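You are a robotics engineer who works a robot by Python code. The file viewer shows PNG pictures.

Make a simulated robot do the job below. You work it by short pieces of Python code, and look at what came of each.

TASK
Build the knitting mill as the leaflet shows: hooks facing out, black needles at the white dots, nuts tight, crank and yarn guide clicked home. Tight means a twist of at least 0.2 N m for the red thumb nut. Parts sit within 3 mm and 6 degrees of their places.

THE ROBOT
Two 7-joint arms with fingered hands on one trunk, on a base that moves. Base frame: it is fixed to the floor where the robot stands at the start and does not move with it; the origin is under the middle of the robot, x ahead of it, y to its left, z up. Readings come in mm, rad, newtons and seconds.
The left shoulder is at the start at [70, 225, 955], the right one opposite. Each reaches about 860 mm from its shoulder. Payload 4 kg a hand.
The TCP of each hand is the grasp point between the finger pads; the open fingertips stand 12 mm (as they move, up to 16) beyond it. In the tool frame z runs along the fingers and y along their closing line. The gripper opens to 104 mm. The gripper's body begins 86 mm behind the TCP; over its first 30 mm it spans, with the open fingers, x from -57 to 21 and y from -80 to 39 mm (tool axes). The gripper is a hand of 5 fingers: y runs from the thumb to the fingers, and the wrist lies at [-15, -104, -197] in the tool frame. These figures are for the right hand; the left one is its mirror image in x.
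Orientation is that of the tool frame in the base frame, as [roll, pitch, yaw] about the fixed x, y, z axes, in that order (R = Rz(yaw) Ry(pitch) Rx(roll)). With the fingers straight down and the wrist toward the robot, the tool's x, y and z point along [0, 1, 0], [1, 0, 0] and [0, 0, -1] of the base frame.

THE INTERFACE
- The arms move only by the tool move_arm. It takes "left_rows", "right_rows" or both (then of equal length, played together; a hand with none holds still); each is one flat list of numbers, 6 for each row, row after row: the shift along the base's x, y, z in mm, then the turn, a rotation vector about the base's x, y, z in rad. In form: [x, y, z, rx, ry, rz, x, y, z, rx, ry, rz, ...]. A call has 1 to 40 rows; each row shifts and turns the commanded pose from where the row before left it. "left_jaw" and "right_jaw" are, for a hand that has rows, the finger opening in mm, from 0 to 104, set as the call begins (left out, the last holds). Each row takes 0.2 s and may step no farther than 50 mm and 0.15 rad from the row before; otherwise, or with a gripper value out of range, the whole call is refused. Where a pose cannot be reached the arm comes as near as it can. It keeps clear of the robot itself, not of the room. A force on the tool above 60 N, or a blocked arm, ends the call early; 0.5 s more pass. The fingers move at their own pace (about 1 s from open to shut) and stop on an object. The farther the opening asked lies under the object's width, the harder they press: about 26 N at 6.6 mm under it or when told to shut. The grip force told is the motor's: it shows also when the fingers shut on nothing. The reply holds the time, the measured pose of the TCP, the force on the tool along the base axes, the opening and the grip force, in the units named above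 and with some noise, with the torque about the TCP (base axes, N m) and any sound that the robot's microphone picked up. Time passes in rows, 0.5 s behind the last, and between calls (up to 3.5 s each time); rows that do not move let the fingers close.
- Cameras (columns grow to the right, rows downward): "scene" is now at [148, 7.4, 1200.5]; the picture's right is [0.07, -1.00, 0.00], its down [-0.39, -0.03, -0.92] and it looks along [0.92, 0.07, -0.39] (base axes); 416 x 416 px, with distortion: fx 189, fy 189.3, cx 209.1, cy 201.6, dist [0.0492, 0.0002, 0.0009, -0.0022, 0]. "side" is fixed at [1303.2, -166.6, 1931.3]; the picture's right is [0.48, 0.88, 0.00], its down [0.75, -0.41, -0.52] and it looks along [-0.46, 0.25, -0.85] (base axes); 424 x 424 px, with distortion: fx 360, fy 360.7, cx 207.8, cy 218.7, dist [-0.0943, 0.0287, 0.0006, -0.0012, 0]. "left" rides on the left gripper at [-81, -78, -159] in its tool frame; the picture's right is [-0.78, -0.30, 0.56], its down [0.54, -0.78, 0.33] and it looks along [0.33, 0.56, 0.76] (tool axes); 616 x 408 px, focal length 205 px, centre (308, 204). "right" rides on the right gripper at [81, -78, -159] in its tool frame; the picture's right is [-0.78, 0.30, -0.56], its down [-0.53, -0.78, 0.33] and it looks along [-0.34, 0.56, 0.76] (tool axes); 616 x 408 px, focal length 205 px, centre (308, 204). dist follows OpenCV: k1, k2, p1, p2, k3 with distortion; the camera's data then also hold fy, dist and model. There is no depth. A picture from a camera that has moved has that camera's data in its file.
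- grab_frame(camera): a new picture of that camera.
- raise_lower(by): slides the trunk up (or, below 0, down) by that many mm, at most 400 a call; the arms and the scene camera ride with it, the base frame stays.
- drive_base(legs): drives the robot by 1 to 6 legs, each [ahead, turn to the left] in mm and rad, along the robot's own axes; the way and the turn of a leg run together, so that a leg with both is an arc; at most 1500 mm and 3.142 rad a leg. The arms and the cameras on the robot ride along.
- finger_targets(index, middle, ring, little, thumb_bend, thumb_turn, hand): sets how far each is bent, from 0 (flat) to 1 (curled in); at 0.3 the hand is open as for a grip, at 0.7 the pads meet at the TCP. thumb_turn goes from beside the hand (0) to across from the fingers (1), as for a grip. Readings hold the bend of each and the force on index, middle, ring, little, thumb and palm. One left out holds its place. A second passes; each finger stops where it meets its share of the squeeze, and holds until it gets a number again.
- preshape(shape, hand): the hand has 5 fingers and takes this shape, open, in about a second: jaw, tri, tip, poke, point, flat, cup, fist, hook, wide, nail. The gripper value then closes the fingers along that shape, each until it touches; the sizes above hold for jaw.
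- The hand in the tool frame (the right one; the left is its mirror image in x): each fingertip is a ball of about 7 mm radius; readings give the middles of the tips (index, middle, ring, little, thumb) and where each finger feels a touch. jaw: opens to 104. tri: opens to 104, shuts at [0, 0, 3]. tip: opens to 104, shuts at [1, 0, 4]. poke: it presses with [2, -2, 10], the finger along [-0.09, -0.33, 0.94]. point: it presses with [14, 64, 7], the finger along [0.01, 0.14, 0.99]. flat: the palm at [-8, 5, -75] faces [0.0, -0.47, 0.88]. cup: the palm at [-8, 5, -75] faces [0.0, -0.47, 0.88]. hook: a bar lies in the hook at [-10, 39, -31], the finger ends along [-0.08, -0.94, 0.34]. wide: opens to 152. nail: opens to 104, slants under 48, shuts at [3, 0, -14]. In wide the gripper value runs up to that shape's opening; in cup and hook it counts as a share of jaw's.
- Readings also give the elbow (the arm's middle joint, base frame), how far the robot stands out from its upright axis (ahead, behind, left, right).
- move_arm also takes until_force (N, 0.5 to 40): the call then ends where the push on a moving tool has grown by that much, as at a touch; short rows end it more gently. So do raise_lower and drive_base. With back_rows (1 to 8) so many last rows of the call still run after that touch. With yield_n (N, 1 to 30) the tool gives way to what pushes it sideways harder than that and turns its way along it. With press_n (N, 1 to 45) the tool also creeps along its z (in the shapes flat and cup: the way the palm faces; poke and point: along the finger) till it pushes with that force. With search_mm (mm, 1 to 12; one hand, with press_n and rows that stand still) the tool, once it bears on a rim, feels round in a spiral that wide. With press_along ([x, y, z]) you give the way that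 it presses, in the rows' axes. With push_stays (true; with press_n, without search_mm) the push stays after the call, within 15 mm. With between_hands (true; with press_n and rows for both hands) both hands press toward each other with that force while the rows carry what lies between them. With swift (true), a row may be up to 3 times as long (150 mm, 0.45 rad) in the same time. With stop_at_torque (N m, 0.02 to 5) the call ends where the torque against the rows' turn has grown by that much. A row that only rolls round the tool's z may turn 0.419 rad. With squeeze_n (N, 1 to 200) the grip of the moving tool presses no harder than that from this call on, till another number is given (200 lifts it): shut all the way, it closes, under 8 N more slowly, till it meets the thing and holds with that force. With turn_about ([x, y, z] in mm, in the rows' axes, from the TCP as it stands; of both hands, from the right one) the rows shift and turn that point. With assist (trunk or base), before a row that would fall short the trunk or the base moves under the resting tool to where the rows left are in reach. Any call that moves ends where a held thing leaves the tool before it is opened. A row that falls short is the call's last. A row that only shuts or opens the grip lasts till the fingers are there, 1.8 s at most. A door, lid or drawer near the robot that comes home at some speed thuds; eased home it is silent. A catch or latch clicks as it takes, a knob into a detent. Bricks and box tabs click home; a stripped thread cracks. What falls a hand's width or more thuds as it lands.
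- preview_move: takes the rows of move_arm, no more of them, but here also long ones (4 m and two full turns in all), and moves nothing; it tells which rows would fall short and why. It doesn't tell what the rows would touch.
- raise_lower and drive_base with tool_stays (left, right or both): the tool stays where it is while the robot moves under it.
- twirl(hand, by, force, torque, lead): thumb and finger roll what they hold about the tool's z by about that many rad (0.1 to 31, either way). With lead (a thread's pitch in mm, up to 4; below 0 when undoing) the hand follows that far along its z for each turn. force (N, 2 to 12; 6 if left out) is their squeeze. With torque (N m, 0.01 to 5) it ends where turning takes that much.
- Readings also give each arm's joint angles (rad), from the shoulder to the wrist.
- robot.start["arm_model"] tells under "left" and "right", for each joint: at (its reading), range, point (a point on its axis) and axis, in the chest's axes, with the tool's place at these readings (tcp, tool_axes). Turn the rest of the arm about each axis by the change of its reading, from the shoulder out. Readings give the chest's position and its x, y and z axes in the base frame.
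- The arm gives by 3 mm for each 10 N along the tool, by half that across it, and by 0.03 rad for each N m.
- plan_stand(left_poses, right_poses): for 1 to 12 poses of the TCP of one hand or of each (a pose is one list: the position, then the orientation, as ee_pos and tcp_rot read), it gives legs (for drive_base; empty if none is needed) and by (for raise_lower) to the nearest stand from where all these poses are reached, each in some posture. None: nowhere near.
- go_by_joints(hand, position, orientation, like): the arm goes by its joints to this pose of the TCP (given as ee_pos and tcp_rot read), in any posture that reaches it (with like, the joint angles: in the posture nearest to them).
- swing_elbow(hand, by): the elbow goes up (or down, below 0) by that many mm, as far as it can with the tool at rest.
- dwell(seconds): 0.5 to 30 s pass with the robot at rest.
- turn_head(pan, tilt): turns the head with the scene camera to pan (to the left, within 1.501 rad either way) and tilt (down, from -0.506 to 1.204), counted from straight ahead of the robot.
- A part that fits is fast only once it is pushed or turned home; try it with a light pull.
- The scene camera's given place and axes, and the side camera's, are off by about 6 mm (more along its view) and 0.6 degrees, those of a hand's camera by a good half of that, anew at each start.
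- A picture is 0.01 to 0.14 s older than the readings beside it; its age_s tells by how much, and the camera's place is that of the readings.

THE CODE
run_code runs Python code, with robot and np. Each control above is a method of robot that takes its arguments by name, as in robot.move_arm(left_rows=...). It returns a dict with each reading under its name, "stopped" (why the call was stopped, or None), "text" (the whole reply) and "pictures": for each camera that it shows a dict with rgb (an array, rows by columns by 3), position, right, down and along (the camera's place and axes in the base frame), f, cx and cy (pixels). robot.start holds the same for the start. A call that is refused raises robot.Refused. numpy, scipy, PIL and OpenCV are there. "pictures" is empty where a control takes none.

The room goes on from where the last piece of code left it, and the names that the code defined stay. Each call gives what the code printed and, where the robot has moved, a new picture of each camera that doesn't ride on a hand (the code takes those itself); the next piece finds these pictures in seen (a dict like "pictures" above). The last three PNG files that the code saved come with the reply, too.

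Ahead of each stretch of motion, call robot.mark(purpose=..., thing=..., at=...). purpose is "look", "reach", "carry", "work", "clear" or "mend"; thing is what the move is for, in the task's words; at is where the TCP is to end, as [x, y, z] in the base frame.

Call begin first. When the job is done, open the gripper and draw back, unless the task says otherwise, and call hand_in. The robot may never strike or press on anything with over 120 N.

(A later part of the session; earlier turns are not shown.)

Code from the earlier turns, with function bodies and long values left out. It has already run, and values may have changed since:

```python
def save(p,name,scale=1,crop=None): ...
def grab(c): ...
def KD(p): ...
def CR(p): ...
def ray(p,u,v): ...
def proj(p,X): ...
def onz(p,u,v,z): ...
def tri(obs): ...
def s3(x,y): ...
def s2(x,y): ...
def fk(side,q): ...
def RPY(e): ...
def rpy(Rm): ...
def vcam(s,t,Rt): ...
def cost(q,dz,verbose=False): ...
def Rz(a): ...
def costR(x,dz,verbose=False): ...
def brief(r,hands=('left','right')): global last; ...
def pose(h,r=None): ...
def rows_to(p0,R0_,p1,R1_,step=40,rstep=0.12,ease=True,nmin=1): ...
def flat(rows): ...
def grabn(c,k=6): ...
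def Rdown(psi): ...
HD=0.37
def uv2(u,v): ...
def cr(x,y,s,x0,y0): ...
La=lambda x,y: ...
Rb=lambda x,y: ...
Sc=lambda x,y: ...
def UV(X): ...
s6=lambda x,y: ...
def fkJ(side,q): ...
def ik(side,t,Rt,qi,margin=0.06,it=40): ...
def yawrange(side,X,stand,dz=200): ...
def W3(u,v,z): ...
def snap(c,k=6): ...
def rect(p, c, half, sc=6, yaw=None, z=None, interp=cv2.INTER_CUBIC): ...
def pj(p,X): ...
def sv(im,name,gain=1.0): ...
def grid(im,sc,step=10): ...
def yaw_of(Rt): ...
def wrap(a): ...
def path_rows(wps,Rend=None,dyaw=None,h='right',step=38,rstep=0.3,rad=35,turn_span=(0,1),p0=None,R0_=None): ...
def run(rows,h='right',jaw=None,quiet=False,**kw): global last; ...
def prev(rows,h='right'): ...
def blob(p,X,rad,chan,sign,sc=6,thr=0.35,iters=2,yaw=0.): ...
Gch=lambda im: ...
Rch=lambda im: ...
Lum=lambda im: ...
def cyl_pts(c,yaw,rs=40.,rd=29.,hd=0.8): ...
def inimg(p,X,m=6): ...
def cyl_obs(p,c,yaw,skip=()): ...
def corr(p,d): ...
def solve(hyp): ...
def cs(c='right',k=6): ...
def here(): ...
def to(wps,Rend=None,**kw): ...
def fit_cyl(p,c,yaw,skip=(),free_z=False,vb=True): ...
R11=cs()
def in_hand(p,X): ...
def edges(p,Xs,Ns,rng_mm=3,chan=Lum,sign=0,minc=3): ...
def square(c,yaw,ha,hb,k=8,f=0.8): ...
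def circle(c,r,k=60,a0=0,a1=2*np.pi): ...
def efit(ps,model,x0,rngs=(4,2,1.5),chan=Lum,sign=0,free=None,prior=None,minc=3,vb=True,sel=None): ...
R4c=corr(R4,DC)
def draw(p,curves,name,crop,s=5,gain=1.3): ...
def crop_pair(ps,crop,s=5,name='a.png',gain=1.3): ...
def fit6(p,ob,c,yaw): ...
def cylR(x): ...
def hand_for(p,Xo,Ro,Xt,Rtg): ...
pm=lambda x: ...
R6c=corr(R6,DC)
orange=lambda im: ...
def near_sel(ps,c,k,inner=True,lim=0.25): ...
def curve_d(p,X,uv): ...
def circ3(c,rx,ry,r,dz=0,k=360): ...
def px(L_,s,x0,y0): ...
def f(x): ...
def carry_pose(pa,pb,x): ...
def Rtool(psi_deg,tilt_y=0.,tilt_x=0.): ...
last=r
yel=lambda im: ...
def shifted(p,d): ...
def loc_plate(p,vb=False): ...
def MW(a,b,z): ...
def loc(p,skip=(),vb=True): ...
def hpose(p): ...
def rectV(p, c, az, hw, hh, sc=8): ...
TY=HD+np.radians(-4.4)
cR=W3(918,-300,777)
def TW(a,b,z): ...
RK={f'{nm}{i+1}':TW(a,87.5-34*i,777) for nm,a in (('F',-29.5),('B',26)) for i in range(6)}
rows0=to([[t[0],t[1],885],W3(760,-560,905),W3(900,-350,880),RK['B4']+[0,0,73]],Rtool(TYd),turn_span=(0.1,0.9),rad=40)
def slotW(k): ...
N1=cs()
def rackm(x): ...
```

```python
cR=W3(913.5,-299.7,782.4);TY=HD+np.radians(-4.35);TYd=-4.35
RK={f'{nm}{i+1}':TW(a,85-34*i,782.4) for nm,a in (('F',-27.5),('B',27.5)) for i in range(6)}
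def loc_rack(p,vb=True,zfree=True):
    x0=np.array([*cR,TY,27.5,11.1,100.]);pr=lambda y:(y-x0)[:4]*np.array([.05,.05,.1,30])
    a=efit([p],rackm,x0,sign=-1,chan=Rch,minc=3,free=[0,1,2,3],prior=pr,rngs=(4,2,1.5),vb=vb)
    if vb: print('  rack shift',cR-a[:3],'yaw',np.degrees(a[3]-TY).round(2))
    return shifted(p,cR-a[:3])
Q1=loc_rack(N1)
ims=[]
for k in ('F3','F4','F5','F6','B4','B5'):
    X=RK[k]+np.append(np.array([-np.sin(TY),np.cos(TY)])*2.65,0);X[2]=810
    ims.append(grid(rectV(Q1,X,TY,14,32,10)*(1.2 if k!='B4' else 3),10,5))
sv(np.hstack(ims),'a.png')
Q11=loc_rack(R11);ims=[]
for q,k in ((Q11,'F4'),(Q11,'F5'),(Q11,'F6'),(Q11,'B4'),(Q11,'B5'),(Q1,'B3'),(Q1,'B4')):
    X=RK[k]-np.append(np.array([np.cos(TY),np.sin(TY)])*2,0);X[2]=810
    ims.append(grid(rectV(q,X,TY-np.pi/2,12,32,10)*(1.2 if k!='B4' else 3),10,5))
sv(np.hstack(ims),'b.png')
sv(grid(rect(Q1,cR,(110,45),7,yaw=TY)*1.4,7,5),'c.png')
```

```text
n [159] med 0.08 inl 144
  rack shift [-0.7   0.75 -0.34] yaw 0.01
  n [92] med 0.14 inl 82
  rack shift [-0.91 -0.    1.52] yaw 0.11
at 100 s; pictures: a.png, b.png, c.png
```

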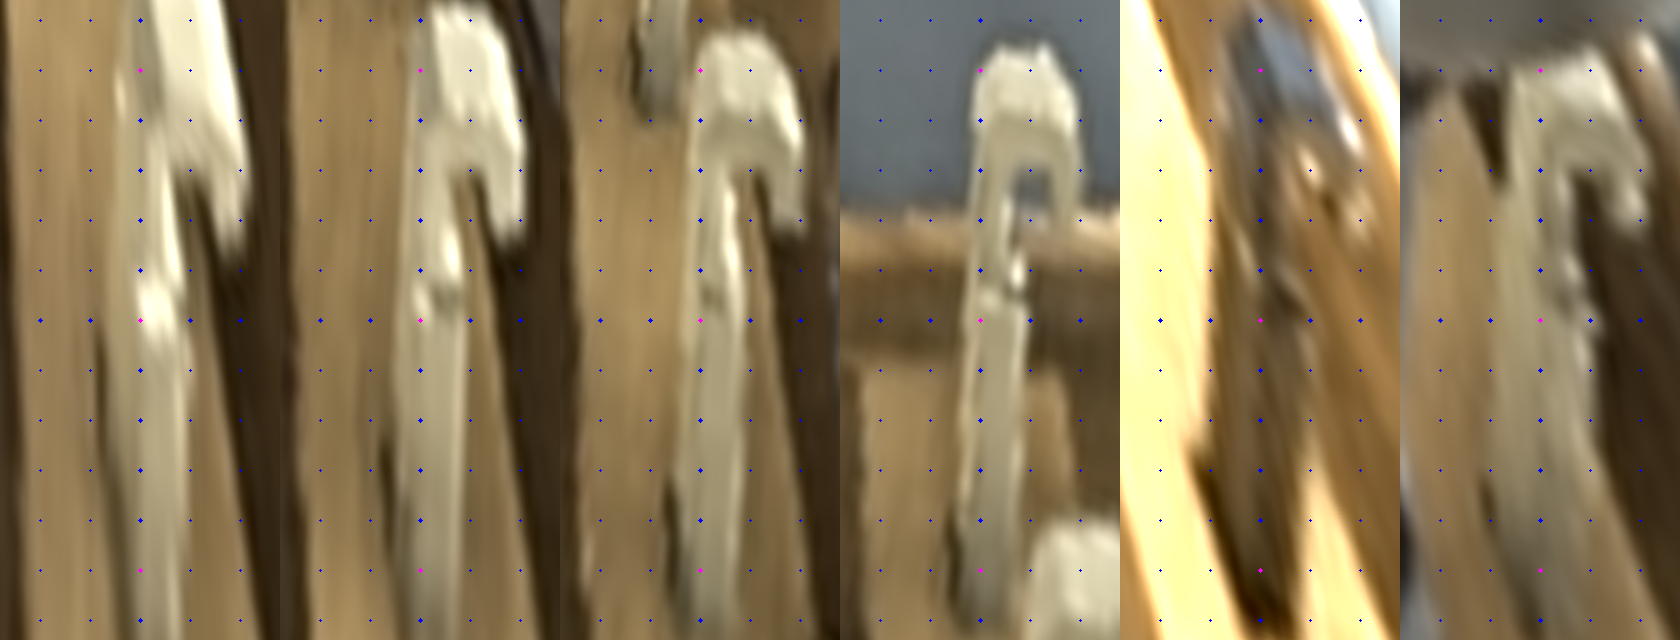

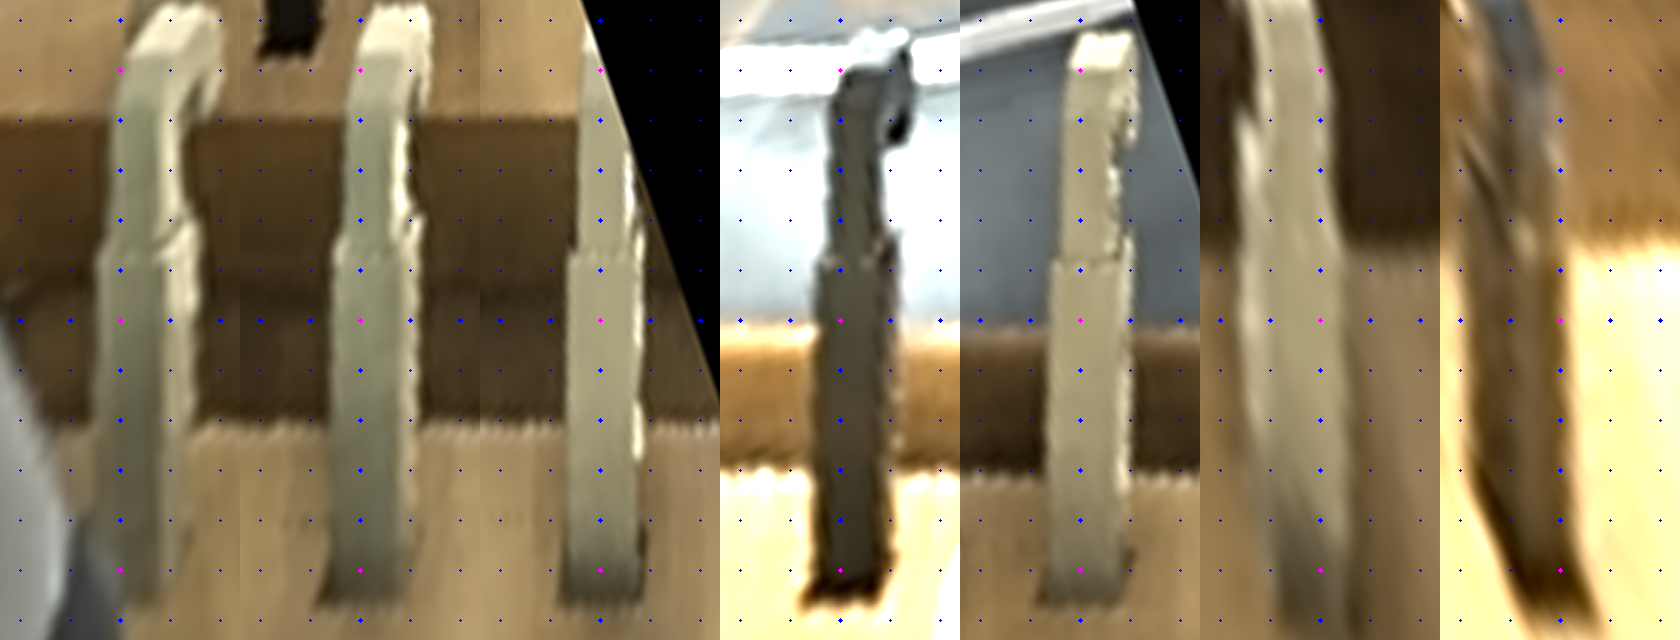

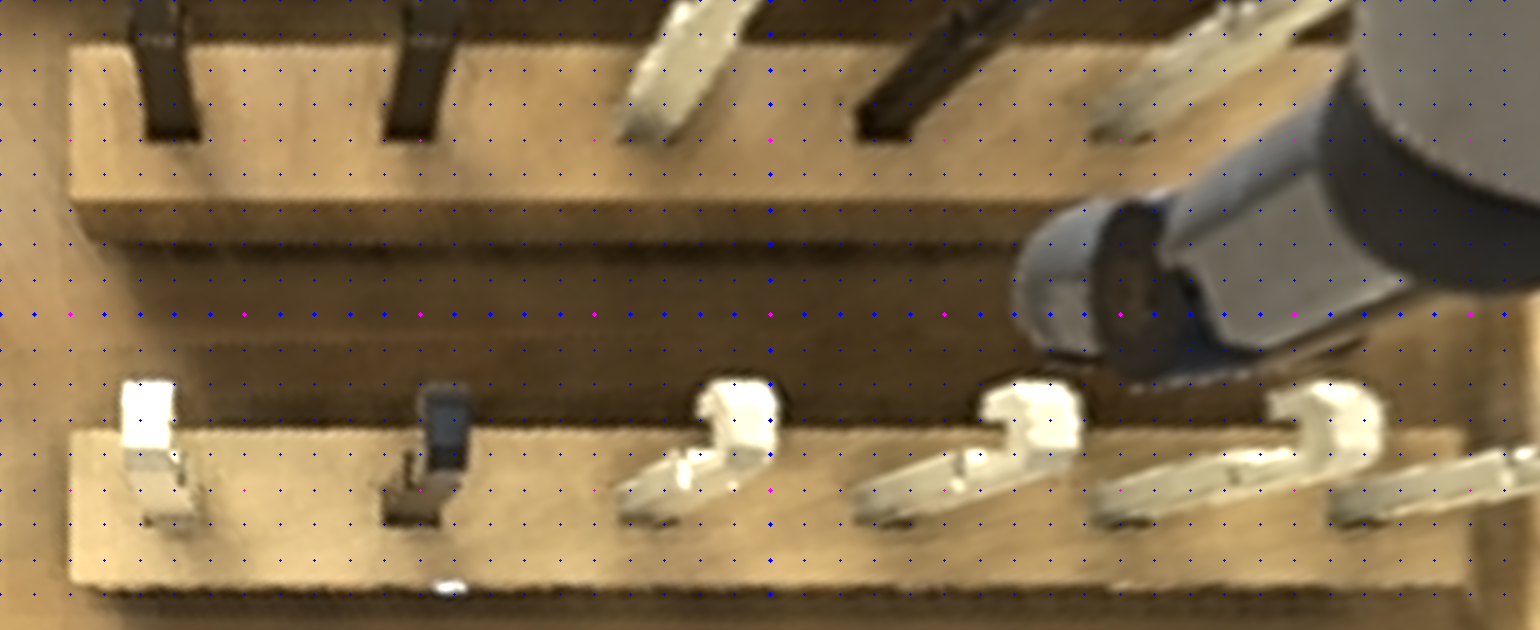

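```python
eA=np.array([np.cos(TY),np.sin(TY),0]);eB=np.array([-np.sin(TY),np.cos(TY),0])
GP=np.array([0,-0.7,4.0]);ZG=825.
def head(k):
    X=RK[k]+4.6*eA-1.5*eB;X[2]=ZG;return X
Rk=Rtool(TYd)
t,Rt=hpose(Q1);g=head('B4')-Rk@GP;print(t,g)
rows=path_rows([[g[0],g[1],843],g],Rk,p0=t,R0_=Rt,step=7,rad=4,turn_span=(0,.4))
r=run(rows,jaw=24,until_force=2);print(r['right_fingertips'])
N2=cs();Q2=loc_rack(N2);print(in_hand(Q2,head('B4')))
crop_pair([N2],(250,190,370,300),10,'b.png')
```

```text
[993.1   47.78 850.05] [996.81  42.72 829.  ]
t=101.5 stopped=None
 right: pos [998.1  40.  827.1] rot [3.141, 0.002, 1.863] F [1.  0.8 0.7] T [ 0.    0.01 -0.02] gap 26.3 grip 0.1 ff [0.1, 0.1, 0.0, 0.0, 0.0, 0.0] q [ 0.45  1.27 -0.59  1.65  0.67 -1.23  1.26] elbow [ 836.2 -306.1 1060.6]
  > right joints allow a turn about the tool's z of: [2.094, -2.269]
[[0.4, 18.0, 3.7], [-8.7, -4.7, -47.0], [-25.7, -7.0, -55.0], [-35.6, -7.8, -60.6], [-0.5, -20.0, 2.3]]
  n [151] med 0.1 inl 135
  rack shift [-0.2   1.21  1.88] yaw 0.19
[ 0.28 -0.56  4.07]
at 101 s; pictures: scene, side, b.png
```

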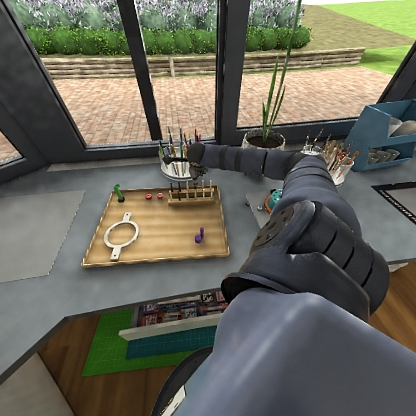

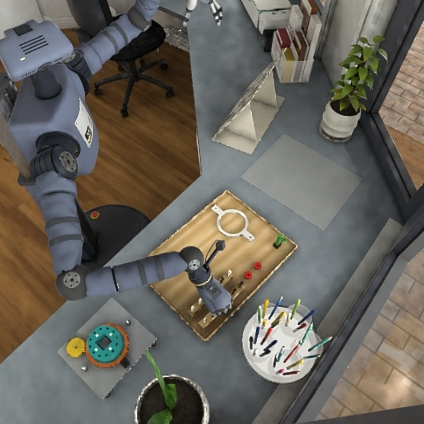

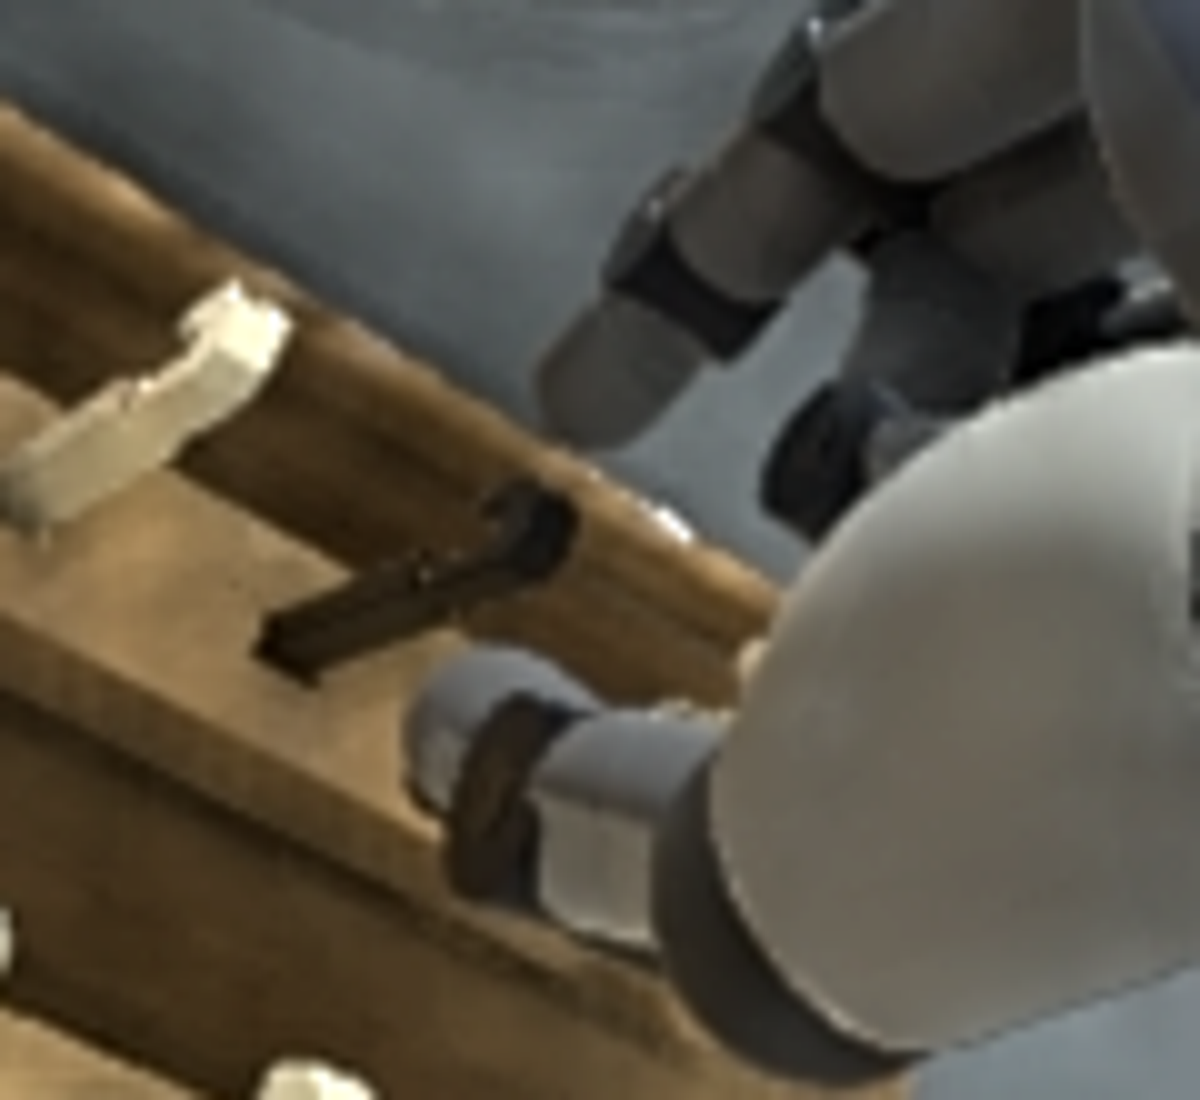

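```python
def tool_pts(p,X):
    t,Rt=hpose(p);return t+np.atleast_2d(X)@Rt.T
def ball(p,c,r=7):
    c=tool_pts(p,c)[0];d=c-p['position'];d/=np.linalg.norm(d);a=np.cross(d,[0,0,1]);a/=np.linalg.norm(a);b=np.cross(d,a)
    return np.array([c+r*(np.cos(s)*a+np.sin(s)*b) for s in np.linspace(0,6.28,40)])
def needle_wire(o,ea,eb,ez,Lb=67):
    # o: point on the shank axis at the grip height; ez up
    def box(a0,a1,hb,z0,z1):
        C=[(a,b,z) for a in (a0,a1) for b in (-hb,hb) for z in (z0,z1)];P_=[]
        for i in range(8):
            for j in range(i):
                if sum(C[i][k]!=C[j][k] for k in range(3))==1: P_+=list(np.linspace(C[i],C[j],max(3,int(np.linalg.norm(np.subtract(C[i],C[j]))/1.2))))
        return np.array(P_)
    P_=np.vstack([box(-2,2,3.3,-Lb,-10),box(-2,1,2.6,-10,4),box(5.5,8.5,2.6,-4,3),box(-0.5,6,2.6,4,8)])
    return o+P_@np.array([ea,eb,ez])
ft=last['right_fingertips']
ez=np.array([0,0,1])+0.03*eA-0.03*eB
i1=draw(Q2,[ball(Q2,ft[0]),ball(Q2,ft[4]),needle_wire(head('B4')-3.25*eA,eA,eB,ez,42.6)],'a.png',(265,210,335,280),15,1.8)
r=run([[0]*6],jaw=0,squeeze_n=10);print(r['right_fingertips'],r.get('right_touch'))
N3=cs();crop_pair([N2,N3],(265,210,335,280),10,'b.png',1.8)
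```

```text
t=103.0 stopped=None
 right: pos [999.1  39.3 827.3] rot [3.141, 0.004, 1.863] F [ 0.8 -1.6  1.2] T [-0.01 -0.02  0.  ] gap 0.3 grip 4.1 ff [0.0, 0.0, 0.1, 0.0, 0.1, 0.0] q [ 0.45  1.27 -0.59  1.65  0.67 -1.23  1.26] elbow [ 836.2 -306.1 1060.6]
  > left_mean force: [-0.37, -0.05, 0.03]
  > right_mean force: [0.19, -0.37, -0.15]
  > right joints allow a turn about the tool's z of: [2.094, -2.269]
[[2.5, 4.2, 3.4], [-9.2, -4.1, -52.5], [-25.3, -7.2, -59.8], [-36.7, -8.1, -66.4], [-0.9, -6.8, 2.3]] None
at 103 s; pictures: scene, side, a.png, b.png
```

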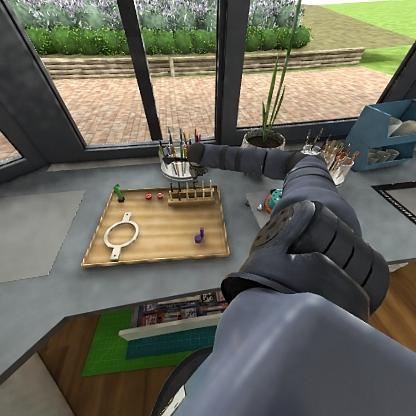

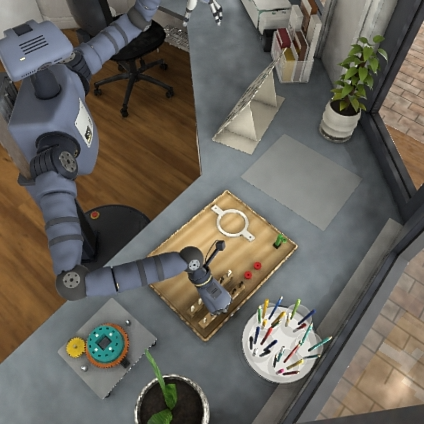

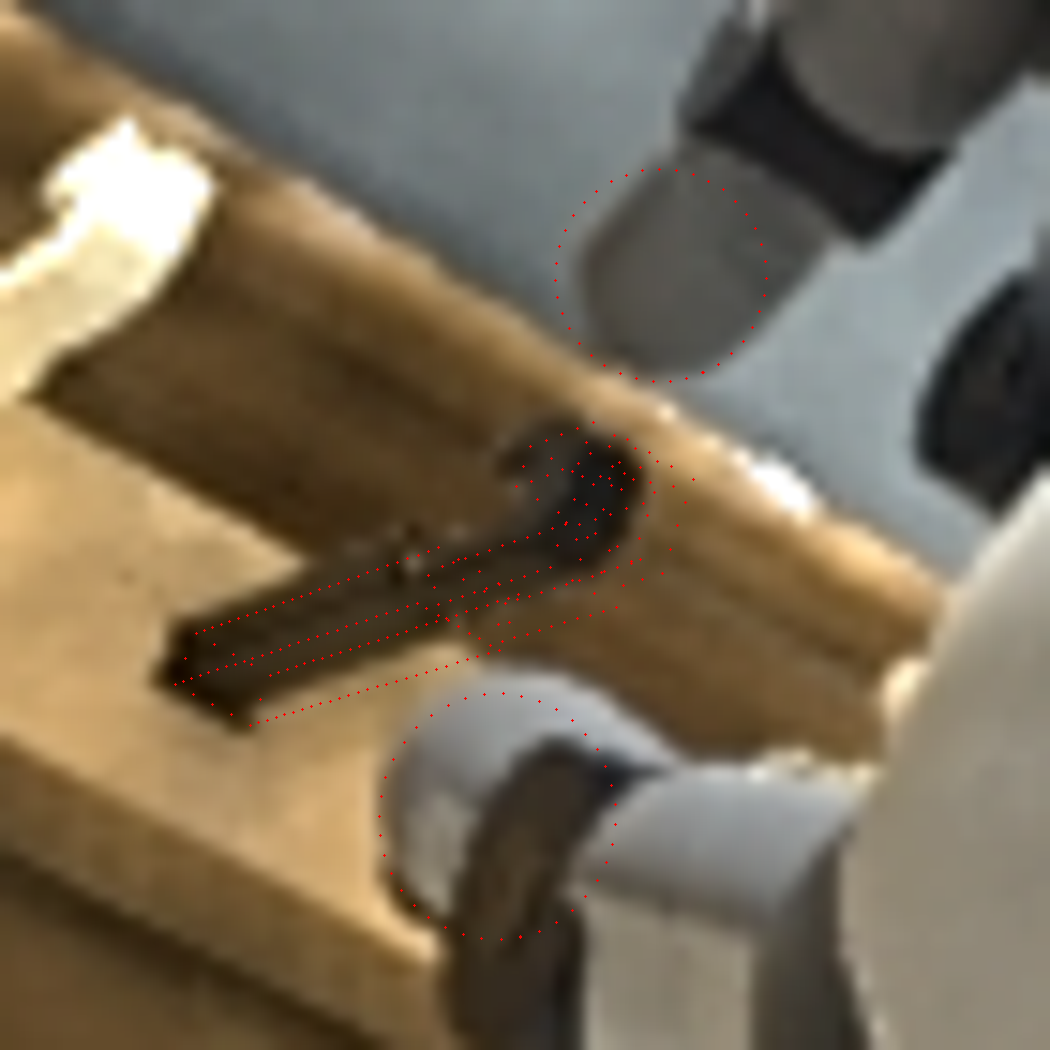

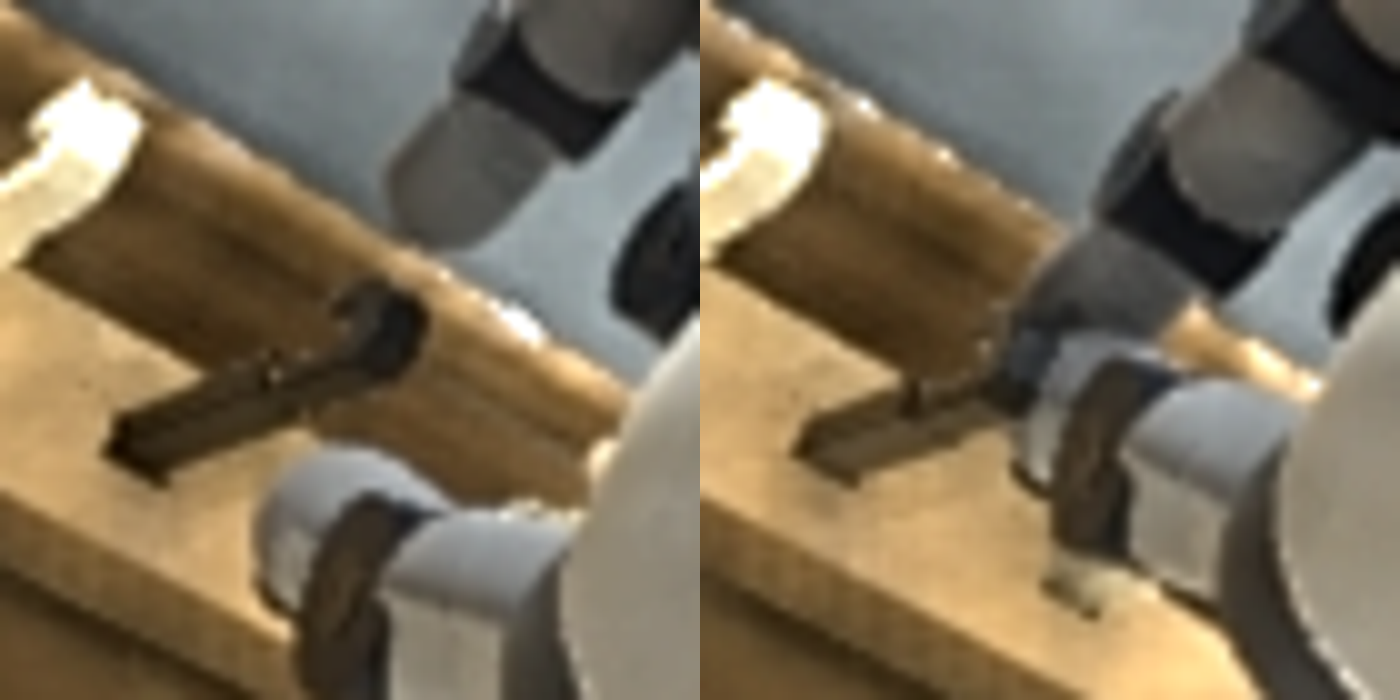

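```python
Q3=loc_rack(N3);print(hpose(Q3)[0],hpose(Q2)[0])
ims=[]
for q in (Q1,Q2,Q3):
    X=RK['B4']-2*eA;X[2]=810;ims.append(grid(rectV(q,X,TY-np.pi/2,14,32,10)*2.2,10,5))
    X=RK['B4']+3.3*eB;X[2]=810;ims.append(grid(rectV(q,X,TY,14,32,10)*2.2,10,5))
sv(np.hstack(ims),'a.png')
crop_pair([N3],(265,220,320,270),22,'b.png',2.2)
print(last['text'])
```

```text
n [164] med 0.1 inl 146
  rack shift [ 0.14 -0.35  2.48] yaw 0.12
[997.18  41.59 829.41] [996.75  42.41 829.07]
time_s: 103.0
left_ee_pos: [223.5, 392.5, 1252.0]
left_tcp_rot: [-3.141, 0.003, 2.743]
left_ft_force: [0.4, -0.1, 0.3]
left_mean force: [-0.37, -0.05, 0.03]
left_wrist_torque: [0.01, 0.02, -0.02]
left_finger_gap: 104.0
left_grip_force: 0.1
left_shape: jaw
left_bend: [0.3, 0.3, 0.3, 0.3, 0.3, 0.97]
left_finger forces: [0.1, 0.0, 0.0, 0.0, 0.0, 0.1]
left_fingertips: [[-6.2, 58.2, 3.5], [10.4, 58.8, 4.6], [27.8, 59.2, -0.1], [42.7, 56.9, -18.6], [0.9, -59.4, 1.7]]
left_joint angles: [1.712, 0.798, -0.733, 1.599, 1.201, -2.014, 0.574]
left_elbow: [-5.0, 242.0, 1197.8]
right_ee_pos: [999.1, 39.3, 827.3]
right_tcp_rot: [3.141, 0.004, 1.863]
right_ft_force: [0.8, -1.6, 1.2]
right_mean force: [0.19, -0.37, -0.15]
right_wrist_torque: [-0.01, -0.02, 0.0]
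right_finger_gap: 0.3
right_grip_force: 4.1
right_shape: tip
right_bend: [0.7, 0.96, 0.98, 0.99, 0.69, 1.0]
right_finger forces: [0.0, 0.0, 0.1, 0.0, 0.1, 0.0]
right_fingertips: [[2.5, 4.2, 3.4], [-9.2, -4.1, -52.5], [-25.3, -7.2, -59.8], [-36.7, -8.1, -66.4], [-0.9, -6.8, 2.3]]
right_joint angles: [0.45, 1.271, -0.593, 1.653, 0.674, -1.227, 1.26]
right_elbow: [836.2, -306.1, 1060.6]
right joints allow a turn about the tool's z of: [2.094, -2.269]
trunk travel left (down, up): [-645.0, 295.0]
robot x, y, heading: [292.1, -215.8, 1.167]
stands out: [609.0, 270.0, 532.0, 609.0]
chest position: [288.5, -215.6, 1150.4]
chest axes: [[0.3933, 0.9194, 0.0], [-0.9194, 0.3933, 0.0002], [0.0001, -0.0001, 1.0]]
head pan, tilt: [-0.948, 0.801]
at 103 s; pictures: a.png, b.png
```

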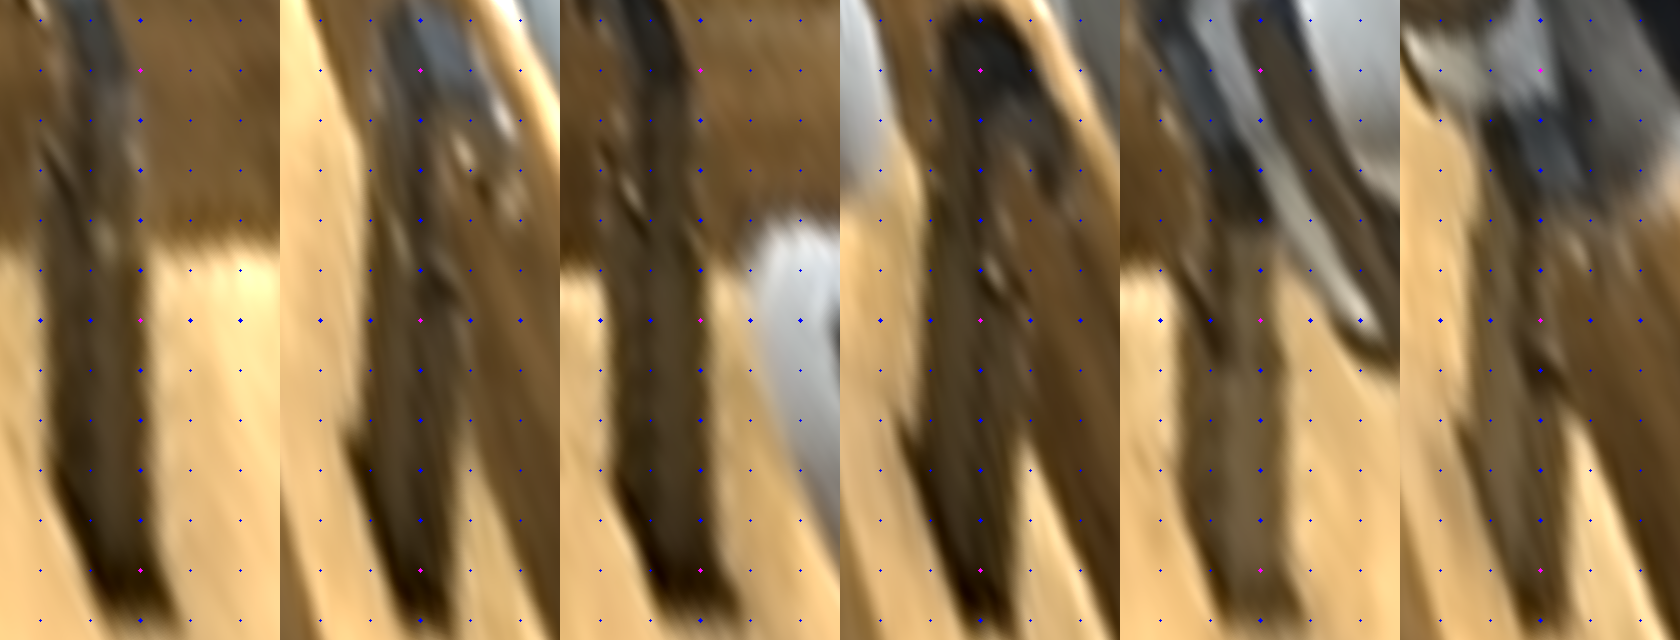

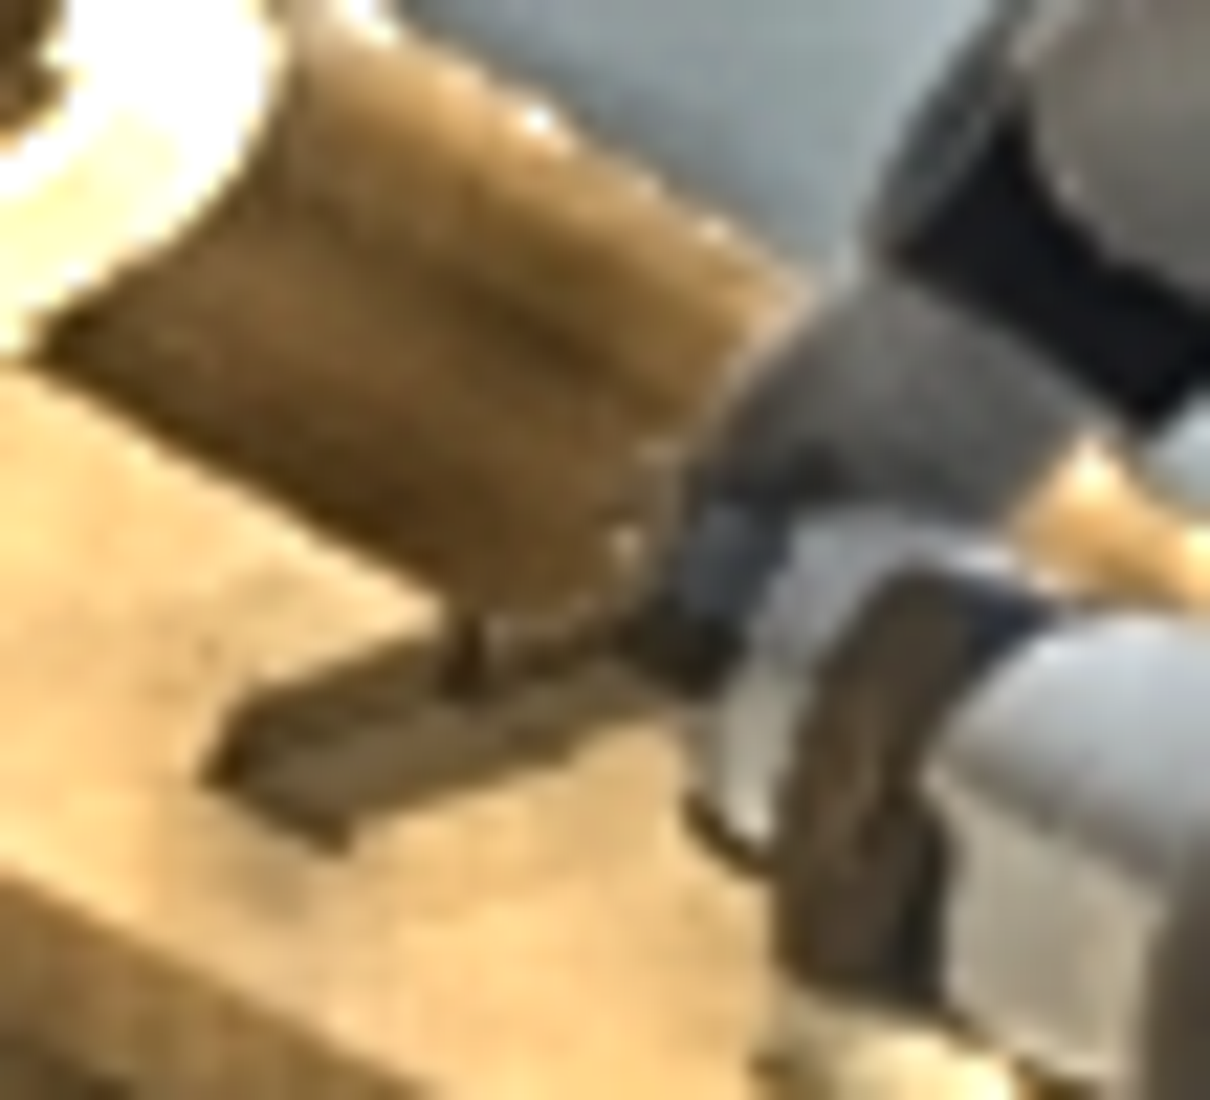

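```python
robot.mark(purpose='mend',thing='black needle',at=[997,42,829])
r=run([[0]*6],jaw=24)
N4=cs();Q4=loc_rack(N4);ims=[]
for q in (Q2,Q3,Q4):
    X=RK['B4']-2*eA;X[2]=810;ims.append(grid(rectV(q,X,TY-np.pi/2,14,32,10)*2.2,10,5))
    X=RK['B4']+3.3*eB;X[2]=810;ims.append(grid(rectV(q,X,TY,14,32,10)*2.2,10,5))
sv(np.hstack(ims),'a.png')
crop_pair([N2,N4],(265,210,335,280),10,'b.png',1.8)
```

```text
t=104.0 stopped=None
 right: pos [998.3  40.  827.4] rot [3.141, 0.002, 1.863] F [ 0.6 -0.2 -0.2] T [-0.04  0.01  0.01] gap 24.9 grip 0.1 ff [0.0, 0.0, 0.0, 0.0, 0.0, 0.1] q [ 0.45  1.27 -0.59  1.65  0.67 -1.23  1.26] elbow [ 836.2 -306.1 1060.6]
  > left_mean force: [-0.01, 0.02, -0.09]
  > right_mean force: [0.47, -0.57, 0.14]
  > right joints allow a turn about the tool's z of: [2.094, -2.269]
  n [151] med 0.1 inl 136
  rack shift [0.69 0.38 1.2 ] yaw 0.03
at 104 s; pictures: scene, side, a.png, b.png
```

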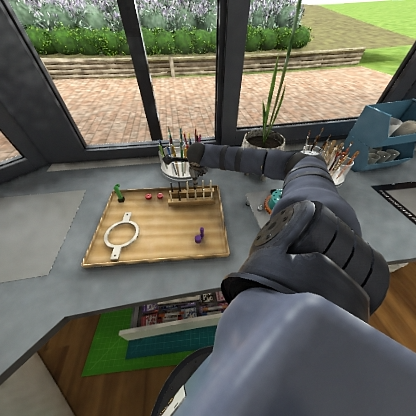

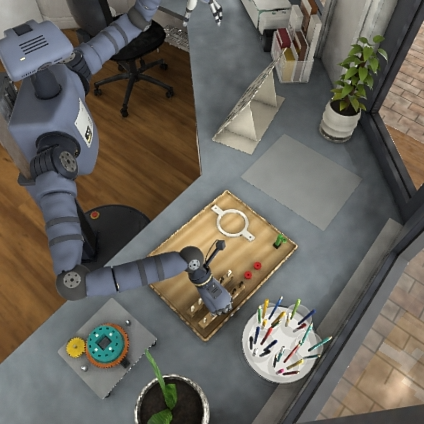

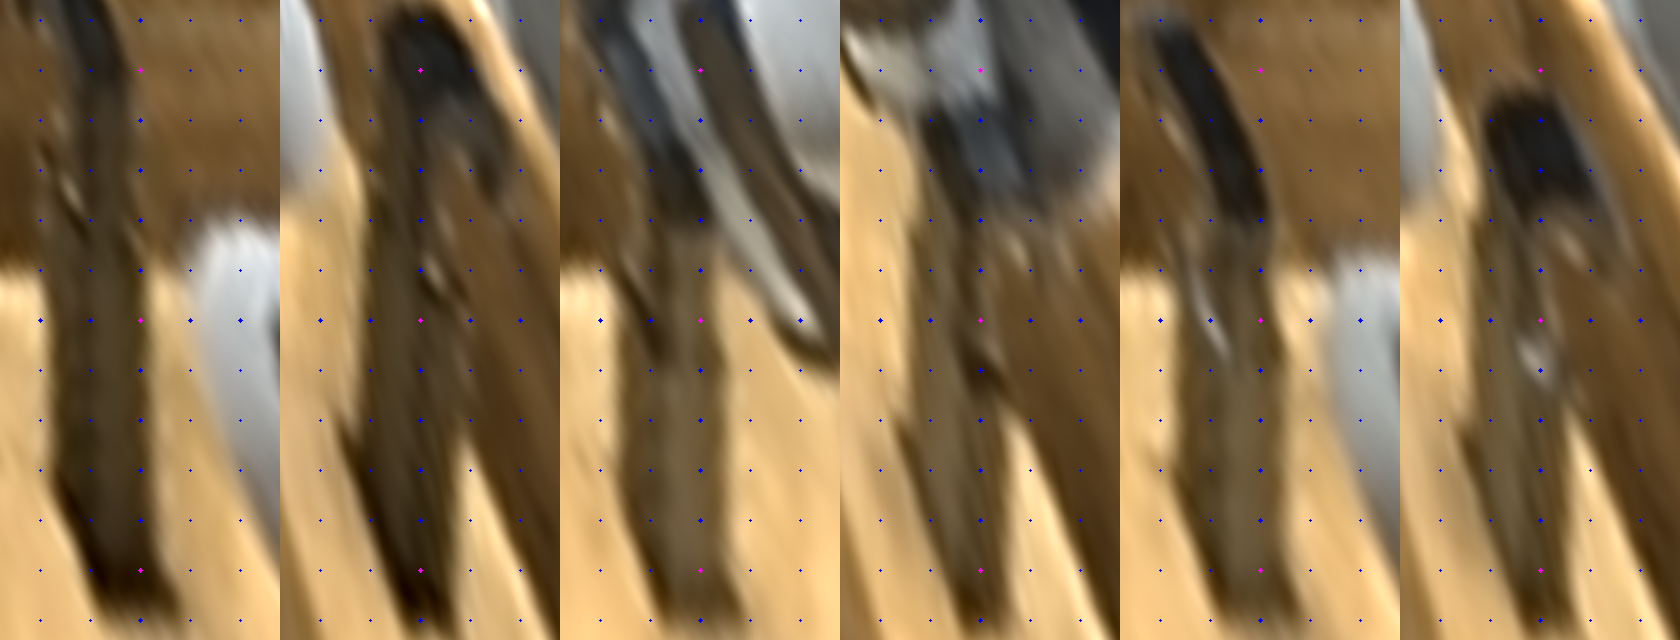

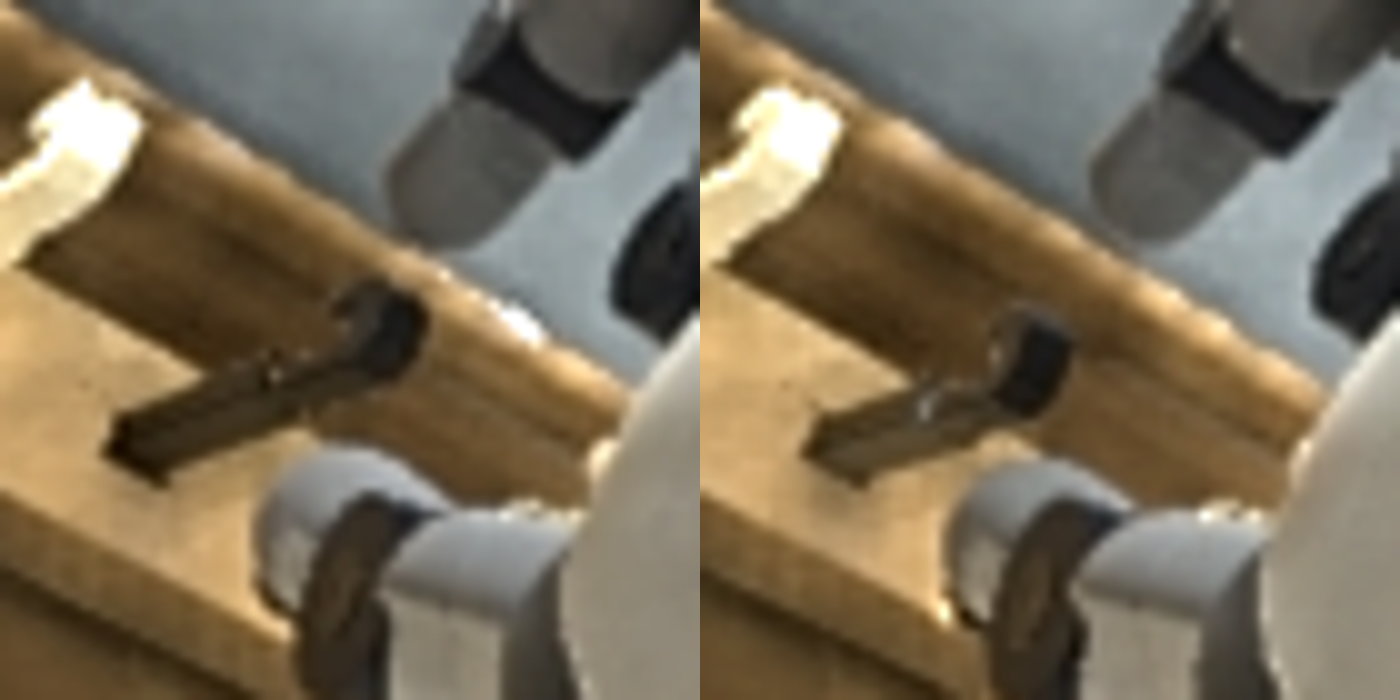

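```python
GP=np.array([0.1,-1.0,3.2])
def groove(k,dz=0):
    X=RK[k]+3.3*eA;X[2]=822+dz;return X
Rk=Rtool(TYd+90);t,Rt=hpose(Q4);g=groove('B4',-6.5)-Rk@GP
robot.mark(purpose='mend',thing='black needle',at=g.tolist())
rows=path_rows([[t[0],t[1],846]],Rt,p0=t,R0_=Rt,step=10)+path_rows([[g[0],g[1],844]],Rk,p0=np.array([t[0],t[1],846]),R0_=Rt)
if prev(rows):
    r=run(rows,jaw=14);print(r['right_fingertips'])
    N5=cs();Q5=loc_rack(N5);print(hpose(Q5)[0],g)
    crop_pair([N5],(230,180,380,330),8,'b.png',1.6)
    ims=[]
    for q in (Q4,Q5):
        X=RK['B4']-2*eA;X[2]=810;ims.append(grid(rectV(q,X,TY-np.pi/2,14,32,10)*2.2,10,5))
        X=RK['B4']+(2.6 if q is Q4 else -2.6)*eB;X[2]=810;ims.append(grid(rectV(q,X,TY,14,32,10)*2.2,10,5))
    sv(np.hstack(ims),'a.png')
```

```text
15 rows: every row is in reach
t=107.6 stopped=None
 right: pos [994.3  42.2 841.8] rot [-3.138, -0.002, -2.847] F [ 0.3 -0.9 -0.4] T [0.   0.   0.02] gap 11.9 grip 0.1 ff [0.0, 0.1, 0.0, 0.1, 0.0, 0.0] q [ 0.56  1.22 -0.49  1.14  1.82 -1.18 -1.07] elbow [ 837.1 -287.  1057.8]
  > right joints allow a turn about the tool's z of: [3.84, -0.873]
[[0.5, 13.8, 3.9], [-9.3, -4.0, -47.0], [-24.8, -6.9, -55.2], [-35.1, -8.1, -62.6], [-0.1, -15.1, 3.4]]
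  n [167] med 0.09 inl 151
  rack shift [-1.84 -0.45  1.88] yaw 0.14
[993.25  42.35 844.02] [994.27  44.56 818.7 ]
at 108 s; pictures: scene, side, b.png, a.png
```

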